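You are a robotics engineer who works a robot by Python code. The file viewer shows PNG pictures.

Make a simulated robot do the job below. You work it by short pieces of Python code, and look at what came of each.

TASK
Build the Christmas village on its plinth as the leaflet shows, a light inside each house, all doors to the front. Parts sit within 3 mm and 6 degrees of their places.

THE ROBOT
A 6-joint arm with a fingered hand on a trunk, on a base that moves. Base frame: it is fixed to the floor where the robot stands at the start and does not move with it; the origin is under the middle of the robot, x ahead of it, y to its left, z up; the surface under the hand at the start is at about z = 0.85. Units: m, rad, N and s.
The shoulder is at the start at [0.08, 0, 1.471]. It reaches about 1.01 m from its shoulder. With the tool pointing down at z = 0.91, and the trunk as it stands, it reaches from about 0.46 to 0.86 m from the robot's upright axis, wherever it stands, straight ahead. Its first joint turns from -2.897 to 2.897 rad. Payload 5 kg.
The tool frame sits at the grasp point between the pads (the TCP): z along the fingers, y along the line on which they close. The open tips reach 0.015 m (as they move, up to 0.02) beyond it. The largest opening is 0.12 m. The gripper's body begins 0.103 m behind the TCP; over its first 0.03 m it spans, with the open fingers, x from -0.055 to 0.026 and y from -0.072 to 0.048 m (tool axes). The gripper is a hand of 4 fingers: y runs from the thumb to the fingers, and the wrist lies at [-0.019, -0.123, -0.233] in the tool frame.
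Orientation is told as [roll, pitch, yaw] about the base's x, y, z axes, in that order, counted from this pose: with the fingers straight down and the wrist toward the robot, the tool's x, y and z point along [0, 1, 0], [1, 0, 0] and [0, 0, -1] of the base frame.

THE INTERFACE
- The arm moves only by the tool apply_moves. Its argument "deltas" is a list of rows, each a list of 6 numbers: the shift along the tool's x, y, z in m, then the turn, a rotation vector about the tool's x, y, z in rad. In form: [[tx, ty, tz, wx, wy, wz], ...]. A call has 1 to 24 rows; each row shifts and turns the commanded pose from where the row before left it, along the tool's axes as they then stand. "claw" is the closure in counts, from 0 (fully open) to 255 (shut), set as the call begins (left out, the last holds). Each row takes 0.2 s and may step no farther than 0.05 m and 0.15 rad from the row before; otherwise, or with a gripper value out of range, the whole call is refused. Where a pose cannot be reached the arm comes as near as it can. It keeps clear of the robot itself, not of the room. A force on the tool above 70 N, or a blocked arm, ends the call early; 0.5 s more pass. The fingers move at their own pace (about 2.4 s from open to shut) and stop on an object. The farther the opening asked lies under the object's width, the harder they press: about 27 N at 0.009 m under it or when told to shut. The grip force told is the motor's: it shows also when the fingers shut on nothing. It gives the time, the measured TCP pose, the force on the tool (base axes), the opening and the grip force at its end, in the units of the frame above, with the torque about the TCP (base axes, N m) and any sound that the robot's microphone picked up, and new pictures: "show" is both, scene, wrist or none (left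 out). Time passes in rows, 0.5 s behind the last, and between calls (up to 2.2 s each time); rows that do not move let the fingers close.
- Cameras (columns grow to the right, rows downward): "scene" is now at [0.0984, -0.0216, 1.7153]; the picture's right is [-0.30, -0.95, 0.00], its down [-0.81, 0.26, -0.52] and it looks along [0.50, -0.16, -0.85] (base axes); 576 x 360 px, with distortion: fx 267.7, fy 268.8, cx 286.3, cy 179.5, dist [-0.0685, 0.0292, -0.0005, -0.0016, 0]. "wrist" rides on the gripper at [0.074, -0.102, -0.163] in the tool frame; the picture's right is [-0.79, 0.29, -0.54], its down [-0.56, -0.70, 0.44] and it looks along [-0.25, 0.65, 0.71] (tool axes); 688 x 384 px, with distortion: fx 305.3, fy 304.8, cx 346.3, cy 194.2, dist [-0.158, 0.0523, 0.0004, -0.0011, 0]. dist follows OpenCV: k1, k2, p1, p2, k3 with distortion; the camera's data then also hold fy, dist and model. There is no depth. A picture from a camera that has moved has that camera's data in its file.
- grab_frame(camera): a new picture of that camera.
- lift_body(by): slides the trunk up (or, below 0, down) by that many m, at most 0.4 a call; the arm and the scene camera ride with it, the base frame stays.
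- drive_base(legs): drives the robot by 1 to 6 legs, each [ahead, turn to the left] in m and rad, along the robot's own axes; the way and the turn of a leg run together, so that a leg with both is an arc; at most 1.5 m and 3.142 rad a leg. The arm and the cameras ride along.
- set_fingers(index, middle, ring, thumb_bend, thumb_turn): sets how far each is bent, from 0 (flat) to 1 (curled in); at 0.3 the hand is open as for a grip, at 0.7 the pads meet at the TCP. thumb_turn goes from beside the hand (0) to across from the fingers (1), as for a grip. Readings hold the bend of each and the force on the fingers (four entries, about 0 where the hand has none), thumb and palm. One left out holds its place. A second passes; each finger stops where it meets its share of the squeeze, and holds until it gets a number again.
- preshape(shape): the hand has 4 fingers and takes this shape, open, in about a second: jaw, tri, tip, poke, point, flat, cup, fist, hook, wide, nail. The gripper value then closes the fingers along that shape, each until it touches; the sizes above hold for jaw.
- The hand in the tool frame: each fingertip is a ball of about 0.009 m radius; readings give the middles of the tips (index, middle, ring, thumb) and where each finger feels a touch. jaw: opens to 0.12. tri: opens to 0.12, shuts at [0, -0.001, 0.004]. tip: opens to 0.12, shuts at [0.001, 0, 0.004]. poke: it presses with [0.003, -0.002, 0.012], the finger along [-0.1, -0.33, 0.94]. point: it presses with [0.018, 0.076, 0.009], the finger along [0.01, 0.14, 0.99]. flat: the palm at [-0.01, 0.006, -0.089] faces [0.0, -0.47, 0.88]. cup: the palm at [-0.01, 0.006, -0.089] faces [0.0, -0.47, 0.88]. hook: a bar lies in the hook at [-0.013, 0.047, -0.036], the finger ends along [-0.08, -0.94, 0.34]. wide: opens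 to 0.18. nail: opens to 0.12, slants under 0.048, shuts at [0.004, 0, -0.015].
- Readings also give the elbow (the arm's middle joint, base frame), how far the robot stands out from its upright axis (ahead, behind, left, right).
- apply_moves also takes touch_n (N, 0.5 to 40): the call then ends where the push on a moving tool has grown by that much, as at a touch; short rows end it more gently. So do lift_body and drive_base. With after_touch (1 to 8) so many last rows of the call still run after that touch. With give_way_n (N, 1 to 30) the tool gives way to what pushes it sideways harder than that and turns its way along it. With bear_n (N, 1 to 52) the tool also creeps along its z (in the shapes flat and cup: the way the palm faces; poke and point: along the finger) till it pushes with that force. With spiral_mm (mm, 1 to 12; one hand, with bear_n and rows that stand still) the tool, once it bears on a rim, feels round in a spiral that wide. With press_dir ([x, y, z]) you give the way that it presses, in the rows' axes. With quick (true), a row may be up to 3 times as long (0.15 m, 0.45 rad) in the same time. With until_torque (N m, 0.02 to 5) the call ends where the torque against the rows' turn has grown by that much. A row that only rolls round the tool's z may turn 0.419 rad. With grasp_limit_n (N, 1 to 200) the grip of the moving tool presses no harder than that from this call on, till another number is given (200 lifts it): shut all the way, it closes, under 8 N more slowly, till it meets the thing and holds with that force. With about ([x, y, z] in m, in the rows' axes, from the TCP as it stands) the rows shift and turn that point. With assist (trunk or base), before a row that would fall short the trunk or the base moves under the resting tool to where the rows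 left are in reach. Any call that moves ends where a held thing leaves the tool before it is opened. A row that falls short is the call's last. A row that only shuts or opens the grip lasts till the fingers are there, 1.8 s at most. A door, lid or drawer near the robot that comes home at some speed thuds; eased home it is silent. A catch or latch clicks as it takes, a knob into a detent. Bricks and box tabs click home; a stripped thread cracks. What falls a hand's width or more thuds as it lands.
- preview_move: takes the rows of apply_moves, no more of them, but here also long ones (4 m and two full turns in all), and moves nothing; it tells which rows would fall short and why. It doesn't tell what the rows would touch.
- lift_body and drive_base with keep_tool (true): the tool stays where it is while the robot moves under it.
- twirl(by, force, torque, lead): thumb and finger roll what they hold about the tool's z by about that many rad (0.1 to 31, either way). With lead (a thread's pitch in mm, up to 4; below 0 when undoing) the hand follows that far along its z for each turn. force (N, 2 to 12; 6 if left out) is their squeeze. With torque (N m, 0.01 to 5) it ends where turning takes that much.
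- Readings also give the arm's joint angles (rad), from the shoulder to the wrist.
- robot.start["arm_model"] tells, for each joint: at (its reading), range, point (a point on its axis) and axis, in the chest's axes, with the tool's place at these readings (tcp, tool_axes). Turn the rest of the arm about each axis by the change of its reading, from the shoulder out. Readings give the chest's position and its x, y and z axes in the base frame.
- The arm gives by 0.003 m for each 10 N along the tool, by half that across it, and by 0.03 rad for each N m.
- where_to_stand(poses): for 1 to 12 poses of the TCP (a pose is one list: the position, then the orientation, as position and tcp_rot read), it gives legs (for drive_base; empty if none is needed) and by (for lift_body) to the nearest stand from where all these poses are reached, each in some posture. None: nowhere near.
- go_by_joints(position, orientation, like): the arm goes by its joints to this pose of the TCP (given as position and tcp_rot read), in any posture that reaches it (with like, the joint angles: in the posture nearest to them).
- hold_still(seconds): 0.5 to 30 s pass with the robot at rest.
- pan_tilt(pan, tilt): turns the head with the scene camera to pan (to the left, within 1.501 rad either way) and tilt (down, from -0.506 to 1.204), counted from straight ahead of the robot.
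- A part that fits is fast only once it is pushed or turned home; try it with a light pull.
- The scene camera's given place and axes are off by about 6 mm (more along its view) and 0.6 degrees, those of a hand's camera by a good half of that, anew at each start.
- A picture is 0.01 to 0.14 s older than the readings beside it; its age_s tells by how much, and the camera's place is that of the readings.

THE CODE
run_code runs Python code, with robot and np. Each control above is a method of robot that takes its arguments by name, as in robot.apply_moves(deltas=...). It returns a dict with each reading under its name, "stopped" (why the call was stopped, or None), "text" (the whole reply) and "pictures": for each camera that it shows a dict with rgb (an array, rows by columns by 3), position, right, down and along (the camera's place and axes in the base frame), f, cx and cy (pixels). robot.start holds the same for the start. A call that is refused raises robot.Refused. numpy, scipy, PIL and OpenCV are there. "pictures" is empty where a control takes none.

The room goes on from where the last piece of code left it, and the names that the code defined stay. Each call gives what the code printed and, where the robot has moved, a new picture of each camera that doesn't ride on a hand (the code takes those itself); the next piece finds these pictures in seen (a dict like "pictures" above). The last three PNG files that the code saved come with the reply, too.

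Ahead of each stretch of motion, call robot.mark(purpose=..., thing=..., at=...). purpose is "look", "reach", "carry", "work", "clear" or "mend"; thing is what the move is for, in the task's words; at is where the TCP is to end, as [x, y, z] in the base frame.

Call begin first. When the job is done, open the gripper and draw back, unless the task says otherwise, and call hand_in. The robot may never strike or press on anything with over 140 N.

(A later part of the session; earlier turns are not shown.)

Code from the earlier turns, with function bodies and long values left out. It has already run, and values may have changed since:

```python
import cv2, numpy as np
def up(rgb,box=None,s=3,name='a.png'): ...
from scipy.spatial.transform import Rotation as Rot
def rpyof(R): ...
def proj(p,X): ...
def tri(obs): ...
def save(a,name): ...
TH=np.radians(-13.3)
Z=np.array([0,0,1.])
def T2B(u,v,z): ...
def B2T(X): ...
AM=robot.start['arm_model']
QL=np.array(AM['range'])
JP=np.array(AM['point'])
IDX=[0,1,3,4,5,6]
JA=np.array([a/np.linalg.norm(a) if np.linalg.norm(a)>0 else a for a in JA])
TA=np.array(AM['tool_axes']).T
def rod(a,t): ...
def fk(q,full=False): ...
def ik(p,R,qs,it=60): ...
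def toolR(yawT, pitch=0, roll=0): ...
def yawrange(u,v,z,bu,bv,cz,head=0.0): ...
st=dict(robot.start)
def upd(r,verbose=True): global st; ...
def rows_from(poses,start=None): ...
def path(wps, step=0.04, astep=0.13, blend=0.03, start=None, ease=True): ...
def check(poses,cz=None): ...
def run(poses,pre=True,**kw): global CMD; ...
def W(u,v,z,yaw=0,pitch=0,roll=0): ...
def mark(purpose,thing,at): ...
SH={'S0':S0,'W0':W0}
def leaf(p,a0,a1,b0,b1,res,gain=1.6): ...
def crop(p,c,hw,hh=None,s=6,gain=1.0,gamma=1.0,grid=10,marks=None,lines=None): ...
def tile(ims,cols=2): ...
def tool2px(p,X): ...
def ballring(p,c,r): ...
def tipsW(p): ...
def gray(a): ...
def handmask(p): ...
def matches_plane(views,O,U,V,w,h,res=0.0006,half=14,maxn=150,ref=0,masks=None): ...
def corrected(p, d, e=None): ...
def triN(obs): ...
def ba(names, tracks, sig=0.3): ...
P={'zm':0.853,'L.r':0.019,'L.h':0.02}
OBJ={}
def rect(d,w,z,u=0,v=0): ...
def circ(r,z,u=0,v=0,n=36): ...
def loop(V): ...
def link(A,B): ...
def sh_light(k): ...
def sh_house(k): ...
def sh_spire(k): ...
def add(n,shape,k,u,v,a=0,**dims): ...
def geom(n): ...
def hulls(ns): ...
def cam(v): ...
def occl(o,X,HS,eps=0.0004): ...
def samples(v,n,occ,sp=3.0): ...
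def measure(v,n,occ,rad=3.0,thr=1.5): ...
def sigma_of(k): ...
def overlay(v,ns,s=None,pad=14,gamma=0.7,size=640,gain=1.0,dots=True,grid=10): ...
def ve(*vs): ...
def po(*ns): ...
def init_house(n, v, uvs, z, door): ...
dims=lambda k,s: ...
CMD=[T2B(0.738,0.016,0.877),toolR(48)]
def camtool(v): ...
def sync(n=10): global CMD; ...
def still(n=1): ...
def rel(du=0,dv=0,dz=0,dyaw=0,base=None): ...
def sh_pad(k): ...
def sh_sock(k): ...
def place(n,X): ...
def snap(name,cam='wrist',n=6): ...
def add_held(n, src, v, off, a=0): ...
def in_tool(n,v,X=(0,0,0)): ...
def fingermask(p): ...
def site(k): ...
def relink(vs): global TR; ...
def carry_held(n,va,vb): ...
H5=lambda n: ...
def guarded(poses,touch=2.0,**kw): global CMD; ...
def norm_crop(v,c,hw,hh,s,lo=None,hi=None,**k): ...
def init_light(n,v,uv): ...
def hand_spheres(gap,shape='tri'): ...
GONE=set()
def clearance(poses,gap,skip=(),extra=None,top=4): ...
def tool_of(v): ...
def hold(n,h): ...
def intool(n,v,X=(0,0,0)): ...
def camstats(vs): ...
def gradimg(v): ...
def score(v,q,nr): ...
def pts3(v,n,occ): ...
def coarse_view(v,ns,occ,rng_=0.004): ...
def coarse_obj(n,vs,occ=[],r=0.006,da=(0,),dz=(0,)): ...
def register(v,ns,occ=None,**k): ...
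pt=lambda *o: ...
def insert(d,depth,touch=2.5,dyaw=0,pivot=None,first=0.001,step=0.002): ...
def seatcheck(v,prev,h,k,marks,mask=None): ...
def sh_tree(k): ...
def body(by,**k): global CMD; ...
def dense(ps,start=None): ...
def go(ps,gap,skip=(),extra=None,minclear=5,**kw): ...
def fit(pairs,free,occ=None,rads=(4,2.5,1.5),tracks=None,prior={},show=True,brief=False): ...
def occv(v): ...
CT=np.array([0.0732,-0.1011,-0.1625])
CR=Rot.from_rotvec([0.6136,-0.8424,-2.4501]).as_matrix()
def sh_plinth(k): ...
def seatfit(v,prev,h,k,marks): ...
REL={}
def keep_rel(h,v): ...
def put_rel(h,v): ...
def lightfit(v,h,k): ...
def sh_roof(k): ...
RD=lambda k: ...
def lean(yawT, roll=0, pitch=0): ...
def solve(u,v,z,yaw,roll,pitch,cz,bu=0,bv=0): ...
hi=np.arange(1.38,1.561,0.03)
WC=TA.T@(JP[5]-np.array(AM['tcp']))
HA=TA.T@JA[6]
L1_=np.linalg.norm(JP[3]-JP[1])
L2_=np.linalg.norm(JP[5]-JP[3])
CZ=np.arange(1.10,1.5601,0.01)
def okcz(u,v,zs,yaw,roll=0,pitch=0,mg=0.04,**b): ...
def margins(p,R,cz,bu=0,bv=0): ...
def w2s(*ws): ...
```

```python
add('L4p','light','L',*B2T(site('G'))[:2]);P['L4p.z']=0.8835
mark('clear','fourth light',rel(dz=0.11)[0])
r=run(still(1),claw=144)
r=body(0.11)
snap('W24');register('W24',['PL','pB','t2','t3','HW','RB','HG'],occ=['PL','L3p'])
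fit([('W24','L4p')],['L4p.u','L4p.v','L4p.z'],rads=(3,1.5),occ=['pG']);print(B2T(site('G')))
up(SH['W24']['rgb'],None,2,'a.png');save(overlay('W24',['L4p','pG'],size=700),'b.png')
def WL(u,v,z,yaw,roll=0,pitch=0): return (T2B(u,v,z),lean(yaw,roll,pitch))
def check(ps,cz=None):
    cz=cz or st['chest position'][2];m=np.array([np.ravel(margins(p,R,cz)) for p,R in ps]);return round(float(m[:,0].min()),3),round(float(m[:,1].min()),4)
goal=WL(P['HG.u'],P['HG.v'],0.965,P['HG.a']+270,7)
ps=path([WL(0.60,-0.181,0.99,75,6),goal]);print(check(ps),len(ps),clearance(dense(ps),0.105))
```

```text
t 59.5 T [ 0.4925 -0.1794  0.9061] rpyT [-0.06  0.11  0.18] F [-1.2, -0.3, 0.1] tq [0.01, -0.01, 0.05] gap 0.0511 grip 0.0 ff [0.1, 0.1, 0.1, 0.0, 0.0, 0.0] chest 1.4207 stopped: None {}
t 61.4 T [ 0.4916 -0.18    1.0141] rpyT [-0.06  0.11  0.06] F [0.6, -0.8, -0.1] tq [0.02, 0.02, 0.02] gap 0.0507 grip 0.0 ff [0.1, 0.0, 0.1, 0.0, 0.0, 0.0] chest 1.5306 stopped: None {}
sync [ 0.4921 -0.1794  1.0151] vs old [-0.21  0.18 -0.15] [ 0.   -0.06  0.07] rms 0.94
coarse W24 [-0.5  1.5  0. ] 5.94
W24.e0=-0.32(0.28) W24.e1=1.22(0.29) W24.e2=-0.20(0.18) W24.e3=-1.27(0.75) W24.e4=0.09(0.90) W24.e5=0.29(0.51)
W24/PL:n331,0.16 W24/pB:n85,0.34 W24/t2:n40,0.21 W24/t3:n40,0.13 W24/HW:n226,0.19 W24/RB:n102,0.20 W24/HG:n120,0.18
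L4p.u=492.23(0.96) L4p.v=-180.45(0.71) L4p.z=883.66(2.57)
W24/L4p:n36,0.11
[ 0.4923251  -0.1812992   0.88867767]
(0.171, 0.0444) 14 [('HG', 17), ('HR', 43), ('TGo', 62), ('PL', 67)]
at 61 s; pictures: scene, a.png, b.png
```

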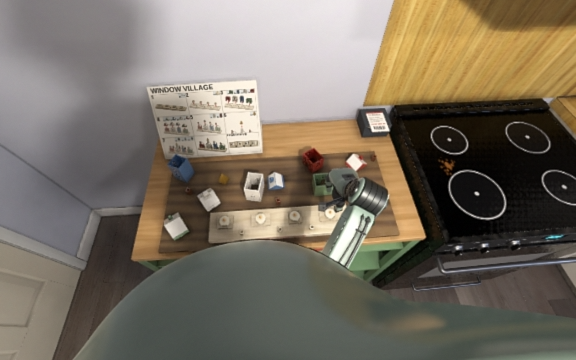

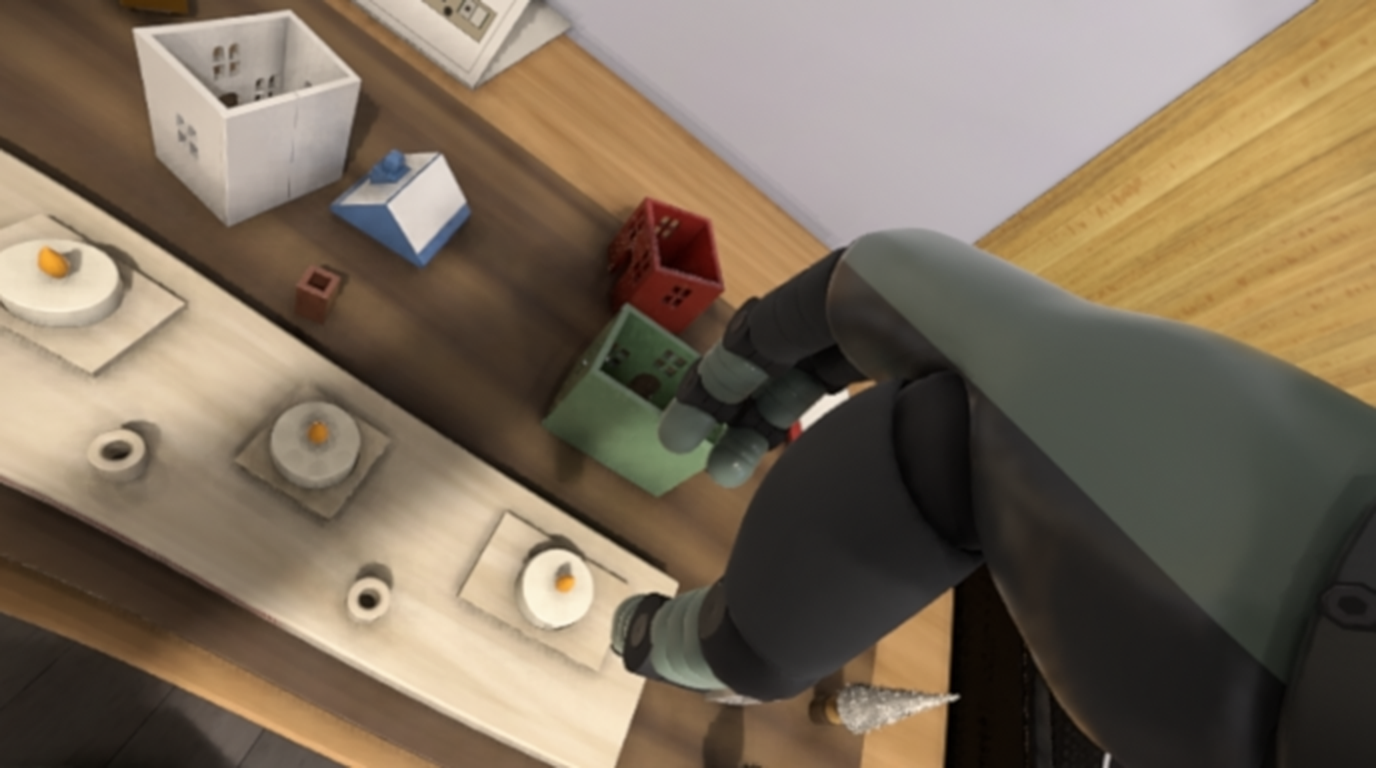

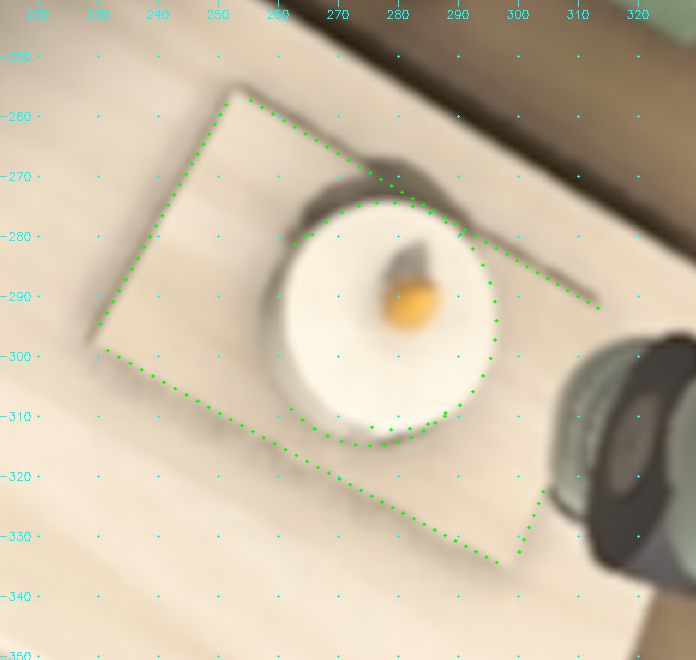

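```python
mark('reach','green house',T2B(P['HG.u'],P['HG.v'],0.926))
r=go(ps,0.105,claw=32)
snap('W25');register('W25',['PL','HG','pG','pB','RB','HW'])
tp,tR=tool_of('W25');err=B2T(tp-CMD[0]);print('tool error',err*1000,np.degrees(Rot.from_matrix(tR@CMD[1].T).as_rotvec()));print(st['fingertips'],st['joint angles'])
up(SH['W25']['rgb'],None,2,'a.png');S25=snap('S25','scene');save(crop(S25,(325,175),60,45,s=9,gamma=0.8),'b.png')
```

```text
rows 14 clear [('HG', 17), ('HR', 43), ('TGo', 62), ('PL', 67)] ik (0.171, 0.0444)
t 64.6 T [ 0.6149 -0.1805  0.9658] rpyT [-6.820e+00  6.000e-02  9.185e+01] F [0.0, 0.4, -1.1] tq [-0.02, 0.0, -0.01] gap 0.1066 grip 0.0 ff [0.1, 0.0, 0.0, 0.1, 0.1, 0.0] chest 1.5305 stopped: None {}
coarse W25 [-1.  0.  1.] 5.41
W25.e0=-0.80(0.20) W25.e1=-0.61(0.22) W25.e2=0.56(0.13) W25.e3=-1.30(0.68) W25.e4=0.36(0.74) W25.e5=0.44(0.69)
W25/PL:n320,0.15 W25/HG:n250,0.24 W25/pG:n127,0.32 W25/pB:n48,0.28 W25/RB:n11,0.03 W25/HW:n93,0.42
tool error [-0.82000978  0.68826752 -0.01179269] [-0.03907103  0.04578073  0.07012117]
[[0.0124, 0.0601, 0.0059], [-0.0111, 0.0609, 0.0053], [-0.0331, -0.0078, -0.0664], [-0.0002, -0.0626, 0.0046]] [0.777, 0.667, 0.0, 0.913, 0.613, -1.827, -2.105]
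at 65 s; pictures: scene, a.png, b.png
```

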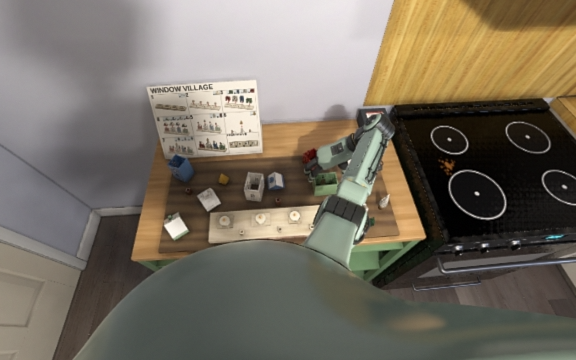

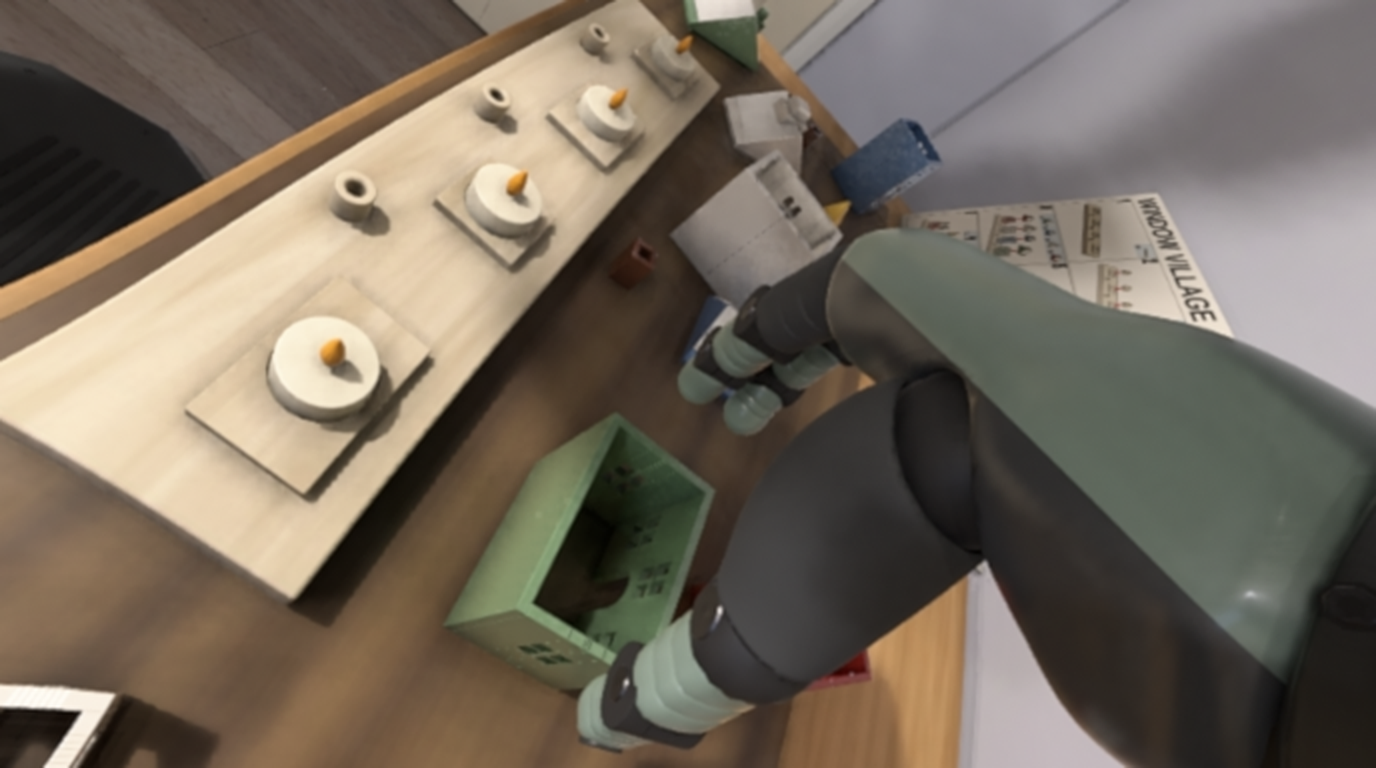

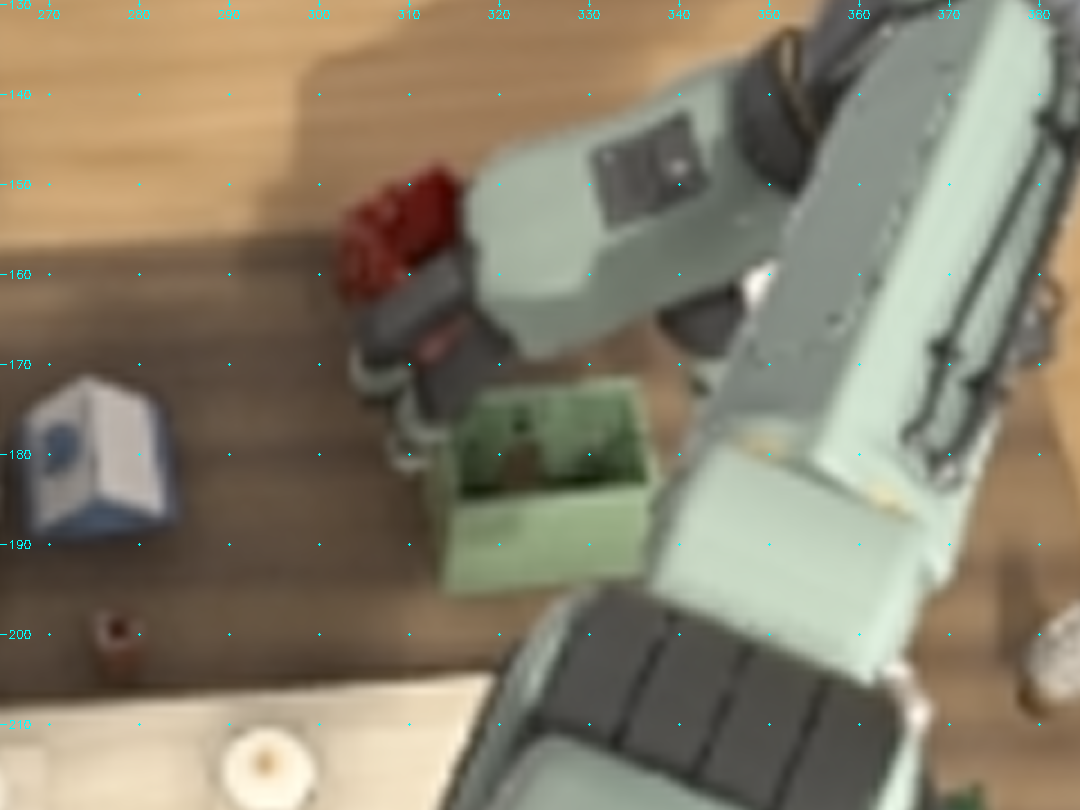

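```python
HGV=['W7','W8','W12','W13','W14','W22','W24','W25']
fit([(v,'HG') for v in HGV],po('HG')+dims('HG','dwht'),rads=(2,1.3),occ=['HG'])
g=WL(P['HG.u']-0.5*err[0],P['HG.v']-0.5*err[1],0.9262,P['HG.a']+270,7)
r=guarded(path([g],step=0.005,ease=False),3)
assert not r['stopped']
r=run(still(3),claw=255,grasp_limit_n=12);print(r['fingertips'],r.get('touch'))
snap('W26');register('W26',['PL','pG','pB','HW','t3','t2'])
up(SH['W26']['rgb'],None,2,'a.png');save(overlay('W26',['HG'],size=900),'b.png')
```

```text
HG.u=614.87(0.07) HG.v=-180.66(0.05) HG.a=-178.36(0.10) HG.d=56.27(0.12) HG.w=86.37(0.13) HG.h=69.19(0.08) HG.t=4.29(0.07)
W7/HG:n58,0.19 W8/HG:n96,0.12 W12/HG:n187,0.11 W13/HG:n181,0.14 W14/HG:n137,0.19 W22/HG:n119,0.17 W24/HG:n118,0.14 W25/HG:n249,0.15
t 66.6 T [ 0.6151 -0.1808  0.9259] rpyT [-6.820e+00  6.000e-02  9.174e+01] F [-0.3, 0.1, 0.5] tq [0.02, 0.05, -0.03] gap 0.1066 grip 0.0 ff [0.1, 0.0, 0.0, 0.1, 0.0, 0.0] chest 1.5305 stopped: None {}
[[0.0124, 0.0601, 0.0059], [-0.0111, 0.0609, 0.0053], [-0.0331, -0.0078, -0.0664], [-0.0002, -0.0626, 0.0046]] None
t 68.7 T [ 0.615  -0.1806  0.9255] rpyT [-6.88  0.   91.68] F [0.2, 0.0, 0.1] tq [-0.04, 0.05, -0.01] gap 0.0835 grip 12.3 ff [4.6, 5.2, 0.1, 0.0, 10.2, 0.1] chest 1.5305 stopped: None {}
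[[0.0112, 0.0503, 0.0054], [-0.0109, 0.0495, 0.0039], [-0.0329, -0.0079, -0.0718], [-0.0002, -0.0515, 0.0042]] [[0.011, 0.0434, 0.0052], [-0.0106, 0.0435, 0.0037], None, [-0.0002, -0.0433, 0.0038]]
coarse W26 [-1.5 -2.   0. ] 5.81
W26.e0=-0.91(0.21) W26.e1=-1.90(0.24) W26.e2=-0.43(0.15) W26.e3=-0.83(0.78) W26.e4=-1.31(0.76) W26.e5=1.54(0.89)
W26/PL:n331,0.18 W26/pG:n138,0.53 W26/pB:n50,0.40 W26/HW:n104,0.46 W26/t3:n40,0.26 W26/t2:n39,0.34
at 69 s; pictures: scene, a.png, b.png
```

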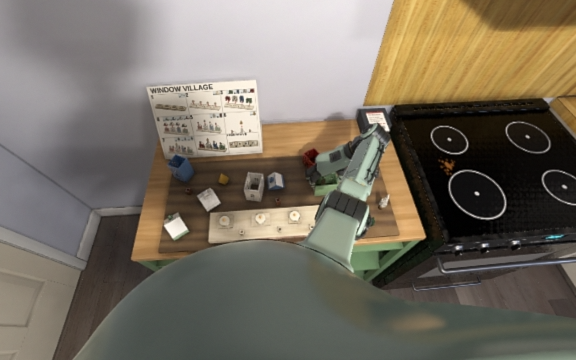

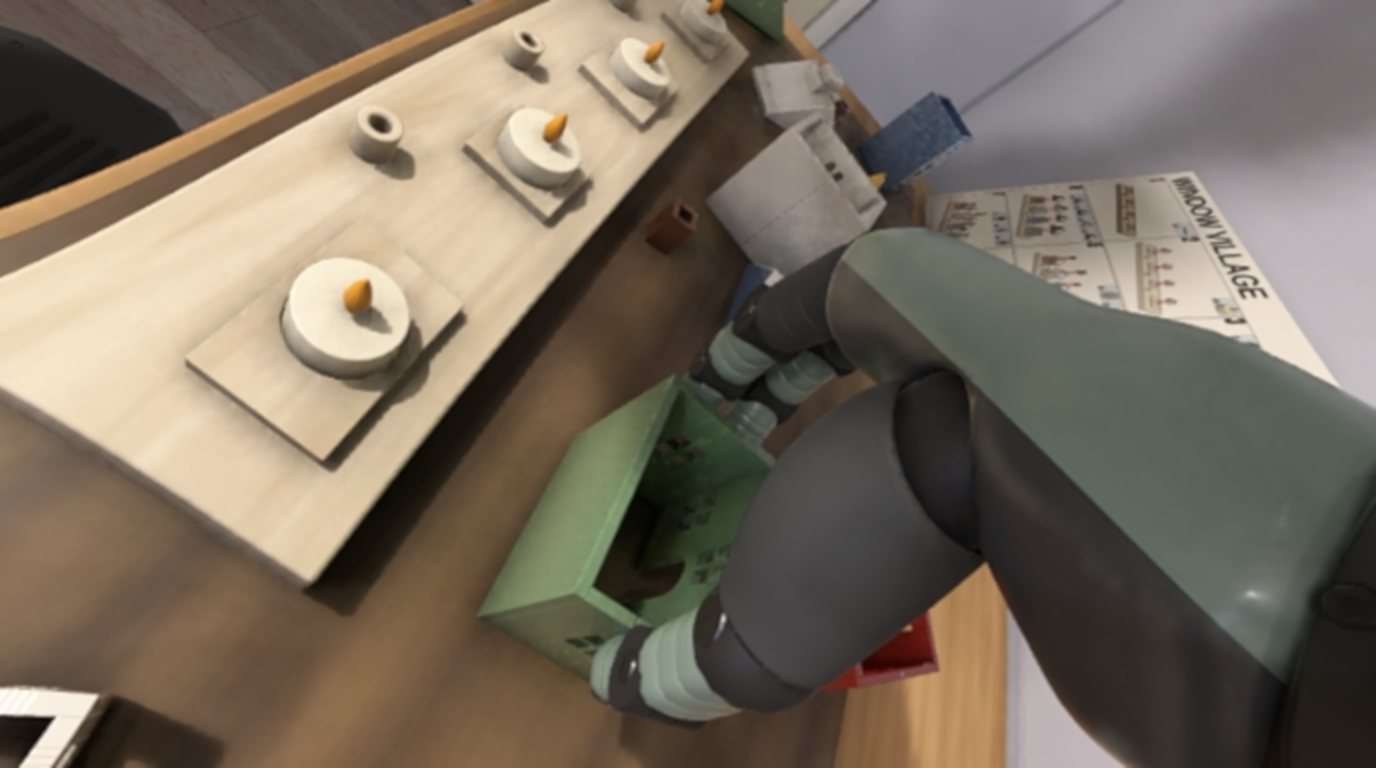

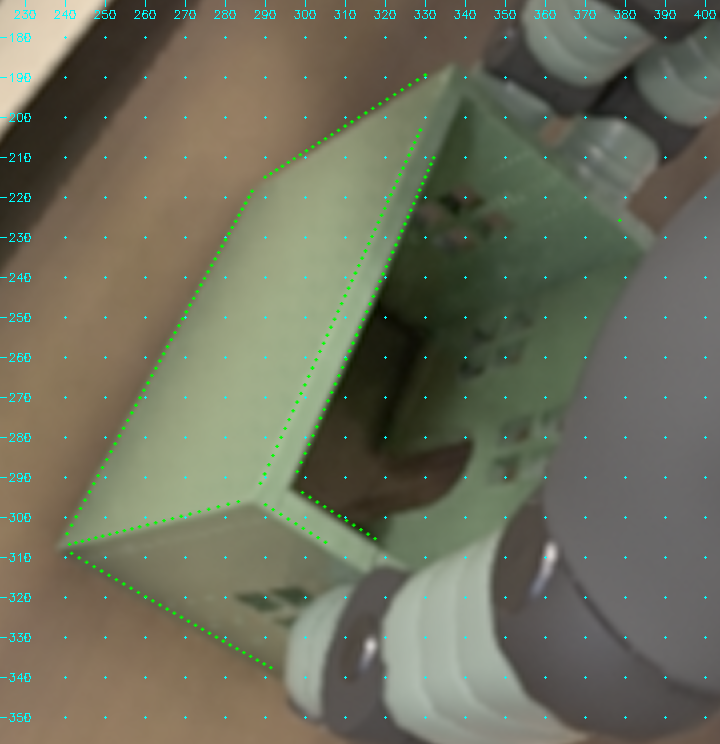

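```python
def sh_pad(k):
    h=P['PL.h']+P['PL.ph'];u=P['PL.pu'];v=P['PL.v'+k]
    A,B=rect(P['PL.pd'],P['PL.w'+k],P['PL.h'],u,v),rect(P['PL.pd'],P['PL.w'+k],h,u,v)
    return loop(B),[np.r_[A,B]]
def sh_lightp(k):
    r,h=P['L.r'],P['L.h'];A,B=circ(r,0),circ(r,h);return loop(B),[np.r_[A,B],np.r_[circ(0.004,h,n=6),circ(0.003,h+0.017,n=6)]]
for n in ('L1p','L2p','L3p','L4p'): OBJ[n]=('lightp','L')
fit([('W9','L1p'),('W10','L1p'),('W11','L1p'),('W25','L1p'),('W15','L2p'),('W17','L2p'),('W18','L2p'),('W24','L2p'),('W25','L2p'),('W22','L3p'),('W23','L3p'),('W24','L3p'),('W25','L3p'),('W24','L4p'),('W25','L4p')],[n+'.'+x for n in ('L1p','L2p','L3p','L4p') for x in 'uvz'],rads=(2,1.3))
print([np.round(B2T(site(k))*1000,1) for k in 'RWBG'])
def thumbmask(p):
    tp=np.array(p['st']['fingertips']);k=np.clip((-tp[3][1]-0.026)/0.044,-0.4,1);yb=341+min(k,0.3)*50
    m=np.zeros((384,688),np.uint8)
    cv2.fillPoly(m,[np.array([(688,200),(600,155),(520,138),(460,108),(425,114),(410,140),(440,190),(400,210),(380,240),(362,262),(355,292),(356,yb-10),(372,yb-2),(390,yb),(420,yb-13),(490,290),(540,384),(688,384)]).astype(int)],1)
    base=(365,int(yb-35));cv2.line(m,tuple(int(x) for x in tool2px(p,tp[3]+[0,0,0.003])),base,1,42);cv2.line(m,tuple(int(x) for x in tool2px(p,tp[3]+[0,-0.006,-0.010])),base,1,48)
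    return m>0
_fm2=fingermask
def fingermask(p): return thumbmask(p) if p.get('heldmode') else _fm2(p)
def heldfit(v,h,free='u v a',prior={},occ=[],rads=(2,1.3)):
    SH[v]['heldmode']=True;fit([(v,h)],[h+'.'+x for x in free.split()],rads=rads,occ=occ,prior=prior);SH[v]['heldmode']=False
def grasp_fit(v,n,h,marks):
    register(v,marks);heldfit(v,n);hold(n,h);keep_rel(h,v);print('in tool',np.round(intool(h,v),4))
def obj_pose(n):
    o=place(n,np.zeros(3));return o,np.array([place(n,e)-o for e in np.eye(3)]).T
def tool_for(h,X,aT=0):
    # the tool pose that puts the held part upright at X, turned aT on the counter
    Ro=CR.T@REL[h][0];to=CT+CR.T@REL[h][1];Rw=Rot.from_euler('z',TH+np.radians(aT)).as_matrix();R=Rw@Ro.T;return X-R@to,R
def held_spheres(h,r=0.003):
    Ro=CR.T@REL[h][0];to=CT+CR.T@REL[h][1];E=np.concatenate(globals()['sh_'+OBJ[h][0]](OBJ[h][1])[0]);X=np.concatenate([E[:,0]*(1-t)+E[:,1]*t for t in (0,0.25,0.5,0.75)])
    return np.c_[to+X@Ro.T,np.full(len(X),0.0)]
grasp_fit('W26','HG','hG',['PL','pG','pB','pW','L4p','L3p','t3','t2','C1'])
goal=tool_for('hG',site('G')+[0,0,0.004],P['PL.a']);print(B2T(goal[0]),np.degrees(rpyof(Rot.from_euler('z',-TH).as_matrix()@goal[1])))
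g0=B2T(CMD[0])
ps=path([WL(g0[0],g0[1],0.975,91,7),WL(0.57,-0.181,1.0,20,7),WL(0.50,-0.181,0.998,-70,7),(goal[0]+[0,0,0.038],goal[1]),goal],astep=0.145,step=0.03,blend=0.02)
print(len(ps),check(ps),clearance(dense(ps),0.0865,skip=['pG','L4p'],extra=held_spheres('hG'),top=6),clearance(dense(ps),0.0865,extra=held_spheres('hG'),top=3))
```

```text
L1p.u=493.34(0.27) L1p.v=194.23(0.20) L1p.z=883.62(0.42) L2p.u=493.39(0.18) L2p.v=67.07(0.16) L2p.z=883.48(0.30) L3p.u=492.52(0.16) L3p.v=-53.83(0.14) L3p.z=883.58(0.29) L4p.u=492.24(0.15) L4p.v=-180.55(0.16) L4p.z=883.35(0.34)
W9/L1p:n36,0.11 W10/L1p:n36,0.11 W11/L1p:n36,0.10 W25/L1p:n33,0.53 W15/L2p:n36,0.12 W17/L2p:n36,0.13 W18/L2p:n36,0.14 W24/L2p:n27,0.15 W25/L2p:n35,0.24 W22/L3p:n36,0.18 W23/L3p:n36,0.14 W24/L3p:n36,0.22 W25/L3p:n34,0.13 W24/L4p:n36,0.13 W25/L4p:n36,0.13
[array([493.9, 194.3, 888.7]), array([493.4,  67.4, 888.7]), array([492.9, -54.7, 888.7]), array([ 492.3, -181.3,  888.7])]
coarse W26 [0. 0. 0.] 5.92
W26.e0=-0.94(0.23) W26.e1=-1.83(0.24) W26.e2=-0.45(0.17) W26.e3=-0.58(0.76) W26.e4=-1.14(0.97) W26.e5=1.73(0.95)
W26/PL:n331,0.20 W26/pG:n112,0.57 W26/pB:n33,0.33 W26/pW:n23,0.13 W26/L4p:n20,0.22 W26/L3p:n13,0.20 W26/t3:n40,0.28 W26/t2:n39,0.38 W26/C1:n33,0.42
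HG.u=615.04(0.07) HG.v=-181.77(0.12) HG.a=-178.93(0.14)
W26/HG:n202,0.20
in tool [ 0.0076 -0.0012  0.0635]
[ 0.49236715 -0.18261517  0.95659498] [ -6.87138999   0.12277463 -89.64726525]
26 (0.163, 0.0336) [('PL', 11), ('t3', 24), ('HR', 38), ('L3p', 46), ('BF', 47), ('pB', 50)] [('pG', 5), ('L4p', 10), ('PL', 11)]
at 69 s; pictures: none, as the robot has not moved
```

```python
def run(poses,pre=True,**kw):
    global CMD
    assert len(poses)<=24
    rows=rows_from(poses)
    if pre and 'assist' not in kw:
        t=robot.preview_move(deltas=rows)['text']
        if not t.startswith('every row is in reach'): print('PREVIEW:',t); raise RuntimeError('out of reach')
    r=upd(robot.apply_moves(deltas=rows,**kw));CMD=[poses[-1][0].copy(),poses[-1][1].copy()]
    if r['stopped'] or 'bear_n' in kw or 'give_way_n' in kw: print(r['text']);CMD[0]=sync()[0]
    return r
ps=path([WL(g0[0],g0[1],0.975,91,7),WL(0.57,-0.181,1.0,20,7),WL(0.50,-0.181,0.998,-70,7),(goal[0]+[0,0,0.038],goal[1]),goal],astep=0.18,step=0.022,blend=0.02)
mark('carry','green house',goal[0]-[0,0,0.0113])
r=go(ps,0.0865,skip=['pG'],extra=held_spheres('hG'),minclear=4,quick=True);print(r['fingertips'],r['touch'])
snap('W27');put_rel('hG','W27');up(SH['W27']['rgb'],None,2,'a.png')
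```

```text
rows 23 clear [('L4p', 10), ('PL', 11), ('t3', 24), ('HR', 38)] ik (0.165, 0.0312)
t 73.7 T [ 0.4937 -0.1833  0.9574] rpyT [ -6.99  -0.11 -89.55] F [-0.5, 0.8, -1.1] tq [-0.01, 0.01, 0.02] gap 0.0803 grip 12.3 ff [4.9, 5.4, 0.1, 0.1, 10.2, 0.0] chest 1.5305 stopped: None {}
[[0.0113, 0.0495, 0.0057], [-0.0107, 0.0488, 0.005], [-0.0341, -0.005, -0.0778], [-0.0002, -0.0515, 0.0042]] [[0.0112, 0.043, 0.0051], [-0.0115, 0.0413, 0.0039], None, [-0.0005, -0.0434, 0.0042]]
at 74 s; pictures: scene, a.png
```

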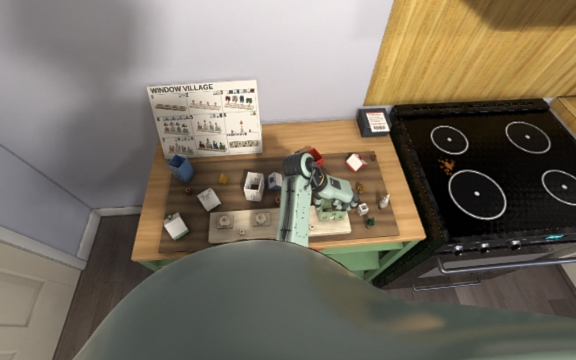

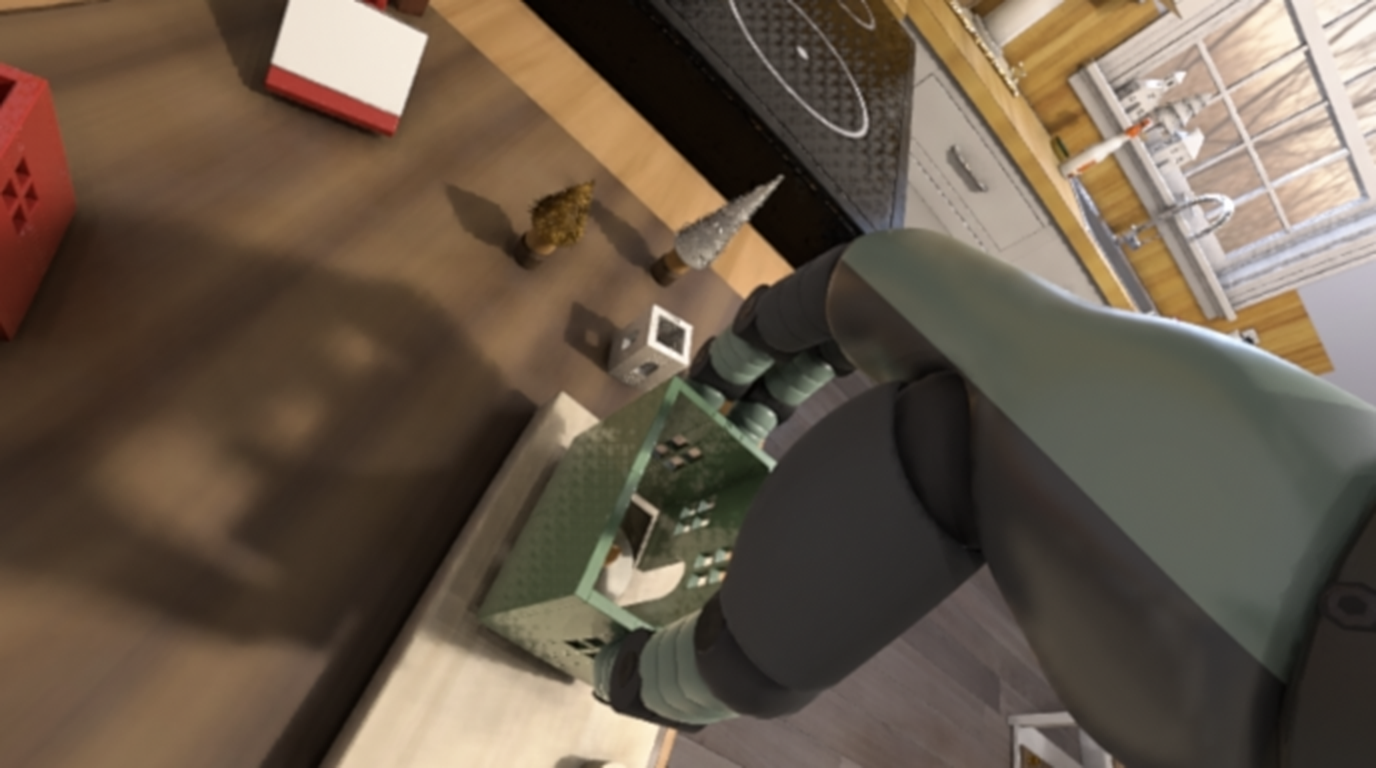

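```python
def held_offset(v,h,target,aT,marks,occ=None,sz=0.0006,st_=0.7,reg=True):
    put_rel(h,v);base=[n for n in OBJ if n not in GONE and n[0]!='h'] if occ is None else occ
    if reg: register(v,marks,occ=base+[h])
    put_rel(h,v)
    heldfit(v,h,'u v a z tx ty',prior={h+'.z':(P[h+'.z'],sz),h+'.tx':(P[h+'.tx'],st_),h+'.ty':(P[h+'.ty'],st_)})
    o,Ro=obj_pose(h);d=B2T(target-o);da=(aT-P[h+'.a']+180)%360-180
    tilt=np.degrees(B2T(np.cross(Ro[:,2],Z)))
    print('target minus part',np.round(d*1000,2),'turn',round(da,2),'tilt fix about u,v',np.round(tilt[:2],2));return d,da
fit([('W12','HR'),('W13','HR'),('W14','HR'),('W22','HR'),('W23','HR'),('W24','HR')],po('HR')+dims('HR','dwht'),rads=(2,1.3),occ=['HR','HG'])
d,da=held_offset('W27','hG',site('G'),P['PL.a'],['PL','BF','HR','RR'])
c=cam('W27');padl=proj(c,place('PL',rect(P['PL.pd'],P['PL.wG'],P['PL.h']+P['PL.ph'],P['PL.pu'],P['PL.vG'])[[0,1,2,3,0]]))
inner=proj(c,place('hG',rect(0.048,0.078,0)[[0,1,2,3,0]]))
SH['W27']['heldmode']=True
save(tile([overlay('W27',['hG'],size=800),crop(c,(322,270),32,s=12,gamma=0.7,lines=[padl],marks=inner),overlay('W27',['PL','BF'],size=800),overlay('W27',['RR','HR'],size=800)]),'a.png');SH['W27']['heldmode']=False
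```

```text
HR.u=733.60(0.23) HR.v=-151.37(0.12) HR.a=-60.68(0.20) HR.d=55.86(0.21) HR.w=65.01(0.38) HR.h=59.10(0.12) HR.t=4.27(0.20)
W12/HR:n96,0.24 W13/HR:n100,0.29 W14/HR:n104,0.26 W22/HR:n109,0.21 W23/HR:n110,0.24 W24/HR:n96,0.25
coarse W27 [-0.5 -0.5  1. ] 5.18
W27.e0=-0.47(0.23) W27.e1=-0.04(0.30) W27.e2=0.10(0.19) W27.e3=-0.38(0.91) W27.e4=1.50(0.97) W27.e5=0.83(0.82)
W27/PL:n152,0.13 W27/BF:n52,0.29 W27/HR:n79,0.20 W27/RR:n89,0.71
hG.u=494.05(0.18) hG.v=-181.53(0.22) hG.a=-0.37(0.14) hG.z=892.92(0.28) hG.tx=0.29(0.18) hG.ty=-0.41(0.14)
W27/hG:n209,0.21
target minus part [-1.73  0.23 -4.25] turn 0.12 tilt fix about u,v [-0.29  0.42]
at 74 s; pictures: a.png
```

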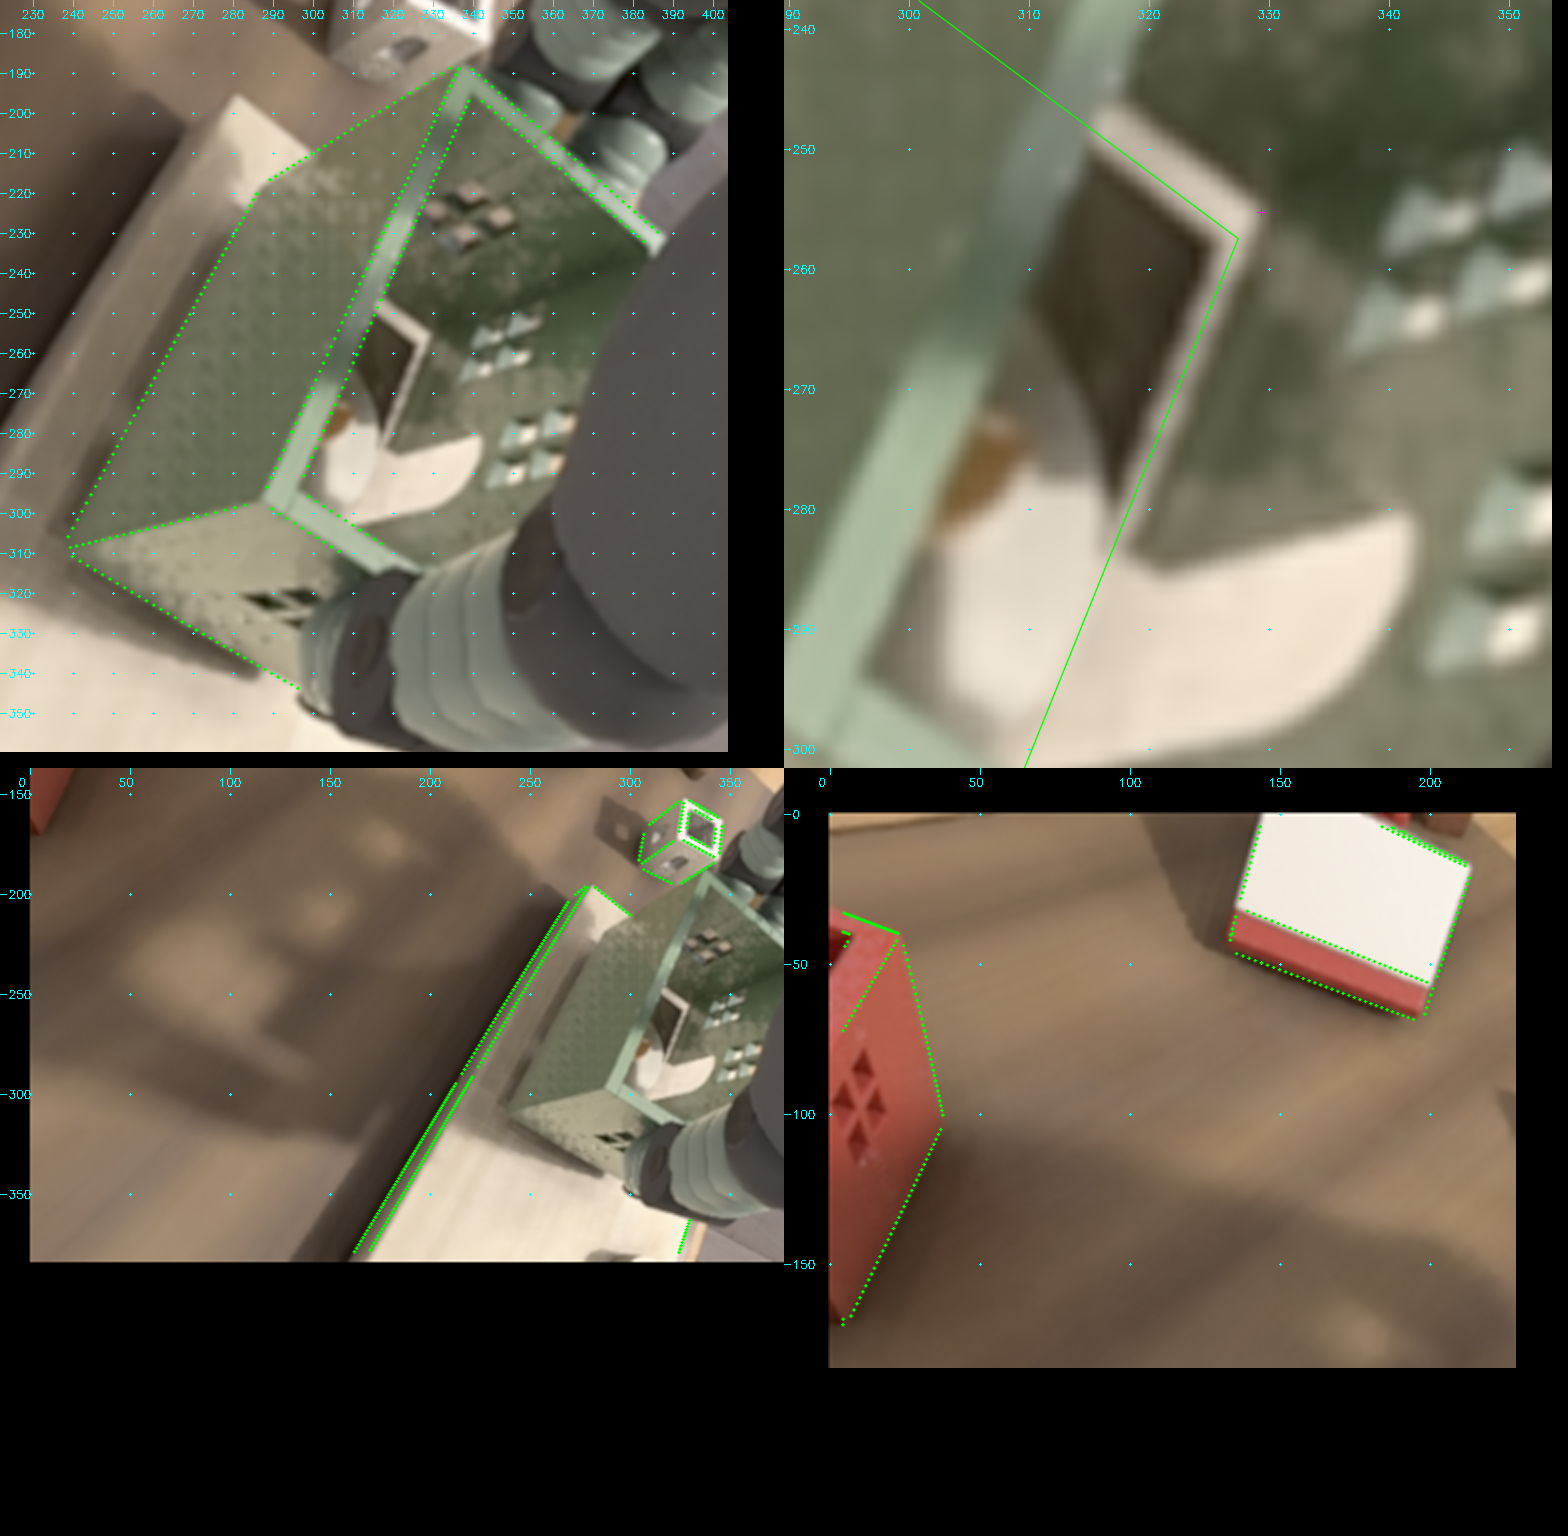

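```python
r=insert(d,0.0165,touch=4,first=0.001)
snap('W28');d,da=held_offset('W28','hG',site('G')-[0,0,P['PL.ph']],P['PL.a'],['PL','BF','HR'])
save(crop(SH['W28'],(310,270),85,s=5,gamma=0.7),'a.png')
```

```text
t 75.8 T [ 0.4913 -0.183   0.9482] rpyT [ -6.88  -0.23 -89.55] F [2.3, -0.3, 0.1] tq [-0.04, -0.04, 0.03] gap 0.0803 grip 11.4 ff [5.1, 5.6, 0.1, 0.1, 10.3, 0.1] chest 1.5305 stopped: stopped in row 8: the force on the tool changed by as much as was asked; the commanded pose now lies on the row's line, as far along as the tool got {}
sync [ 0.4908 -0.1822  0.9475] vs old [0.16 0.2  7.4 ] [ 0.05 -0.03  0.07] rms 0.88
[[0.0113, 0.0495, 0.0057], [-0.0105, 0.0483, 0.0041], [-0.0341, -0.005, -0.0778], [-0.0002, -0.0515, 0.0042]] [[0.0123, 0.0425, 0.0045], [-0.0112, 0.0428, 0.0043], None, [-0.001, -0.0441, 0.0045]]
coarse W28 [-0.5 -1.5  1. ] 4.53
W28.e0=-0.59(0.22) W28.e1=-0.89(0.32) W28.e2=0.48(0.19) W28.e3=0.54(1.06) W28.e4=0.73(0.96) W28.e5=1.83(0.90)
W28/PL:n160,0.12 W28/BF:n50,0.23 W28/HR:n69,0.17
hG.u=492.39(0.18) hG.v=-181.21(0.25) hG.a=-0.36(0.15) hG.z=883.97(0.30) hG.tx=-0.01(0.19) hG.ty=-0.31(0.13)
W28/hG:n202,0.18
target minus part [-0.06 -0.09 -2.66] turn 0.12 tilt fix about u,v [0.02 0.31]
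at 76 s; pictures: scene, a.png
```

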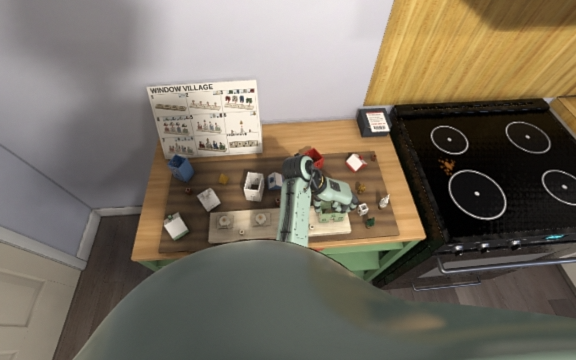

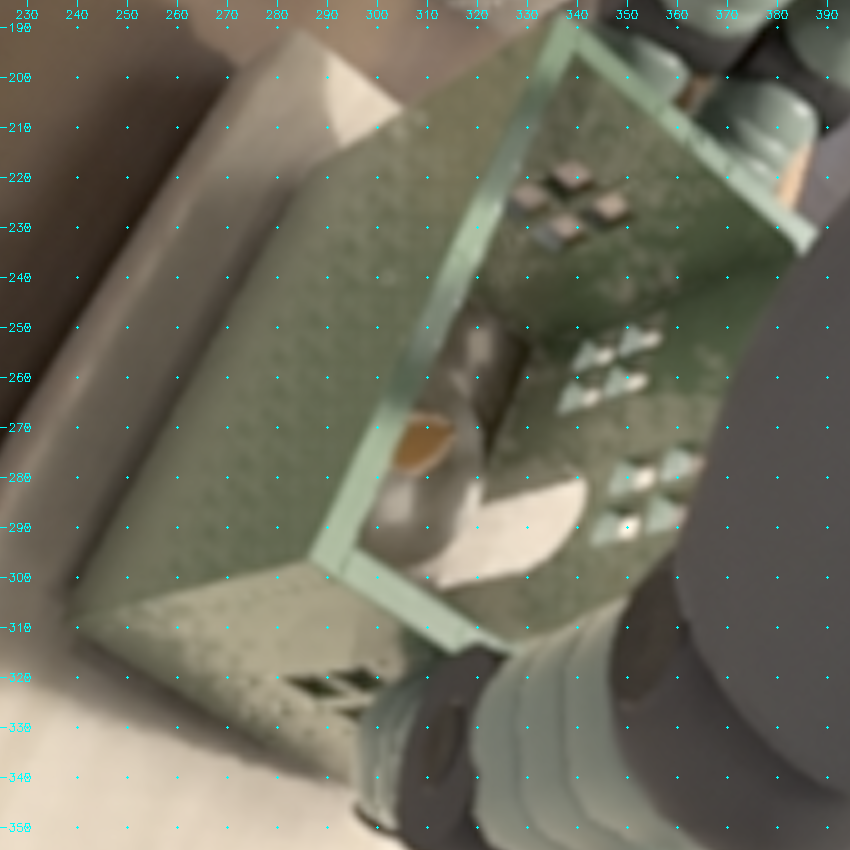

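```python
r=insert([0.0004,0.0],0.006,touch=6,first=0.001,step=0.001)
snap('W29');d,da=held_offset('W29','hG',site('G')-[0,0,P['PL.ph']],P['PL.a'],['PL','BF','HR'])
save(crop(SH['W29'],(310,270),85,s=5,gamma=0.7),'a.png')
```

```text
t 77.3 T [ 0.4914 -0.183   0.9481] rpyT [ -6.99  -0.23 -89.55] F [1.9, -1.6, -1.1] tq [0.01, -0.01, 0.02] gap 0.0802 grip 11.9 ff [5.1, 5.7, 0.0, 0.1, 10.4, 0.0] chest 1.5305 stopped: stopped in row 5: the force on the tool changed by as much as was asked; the commanded pose now lies on the row's line, as far along as the tool got {}
sync [ 0.4914 -0.182   0.9477] vs old [0.18 0.17 6.19] [ 0.05 -0.02  0.01] rms 0.87
[[0.0113, 0.0495, 0.0057], [-0.0105, 0.0483, 0.0041], [-0.0341, -0.005, -0.0778], [-0.0002, -0.0515, 0.0042]] [[0.0123, 0.0429, 0.0045], [-0.0107, 0.0416, 0.0035], None, [-0.0009, -0.0433, 0.0042]]
coarse W29 [-0.5 -1.5  1. ] 4.43
W29.e0=-0.52(0.22) W29.e1=-0.87(0.32) W29.e2=0.47(0.19) W29.e3=0.44(1.06) W29.e4=0.58(0.97) W29.e5=1.91(0.90)
W29/PL:n159,0.14 W29/BF:n50,0.20 W29/HR:n69,0.19
hG.u=492.40(0.18) hG.v=-181.12(0.24) hG.a=-0.37(0.15) hG.z=883.89(0.30) hG.tx=0.04(0.18) hG.ty=-0.19(0.13)
W29/hG:n203,0.18
target minus part [-0.07 -0.18 -2.59] turn 0.13 tilt fix about u,v [-0.03  0.19]
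at 77 s; pictures: scene, a.png
```

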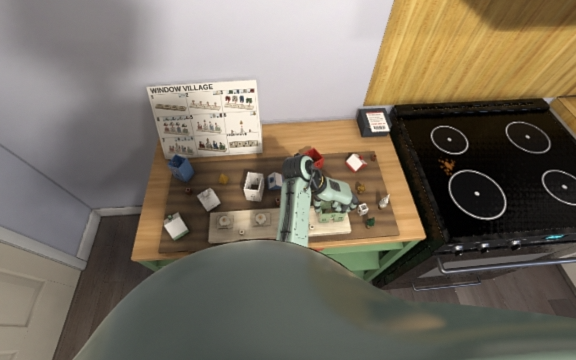

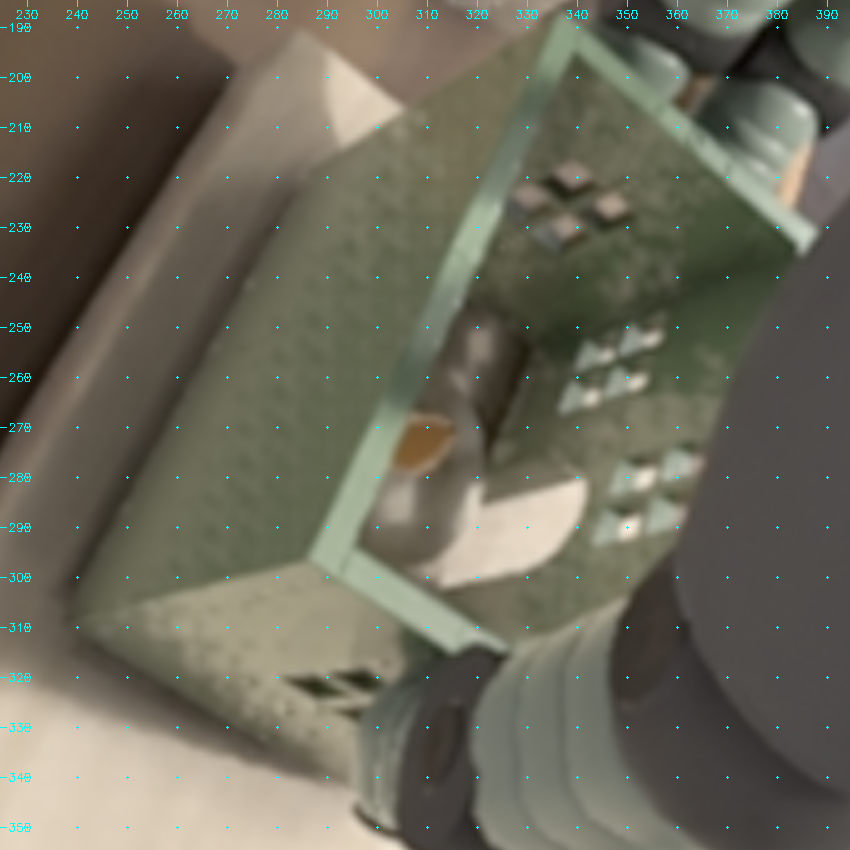

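```python
ims=[]
for v,k,c0 in (('W13','G',(172,72)),('W14','G',(180,36)),('W26','G',(130,205)),('W15','R',(75,55))):
    c=cam(v);L=[proj(c,place('PL',rect(P['PL.pd'],P['PL.w'+k],z-P['zm'],P['PL.pu'],P['PL.v'+k]))) for z in (0.8887,0.8837,0.8813)]
    ims.append(norm_crop(v,c0,42,30,9,marks=np.concatenate(L),grid=0))
save(tile(ims),'a.png')
```

```text
at 77 s; pictures: a.png
```

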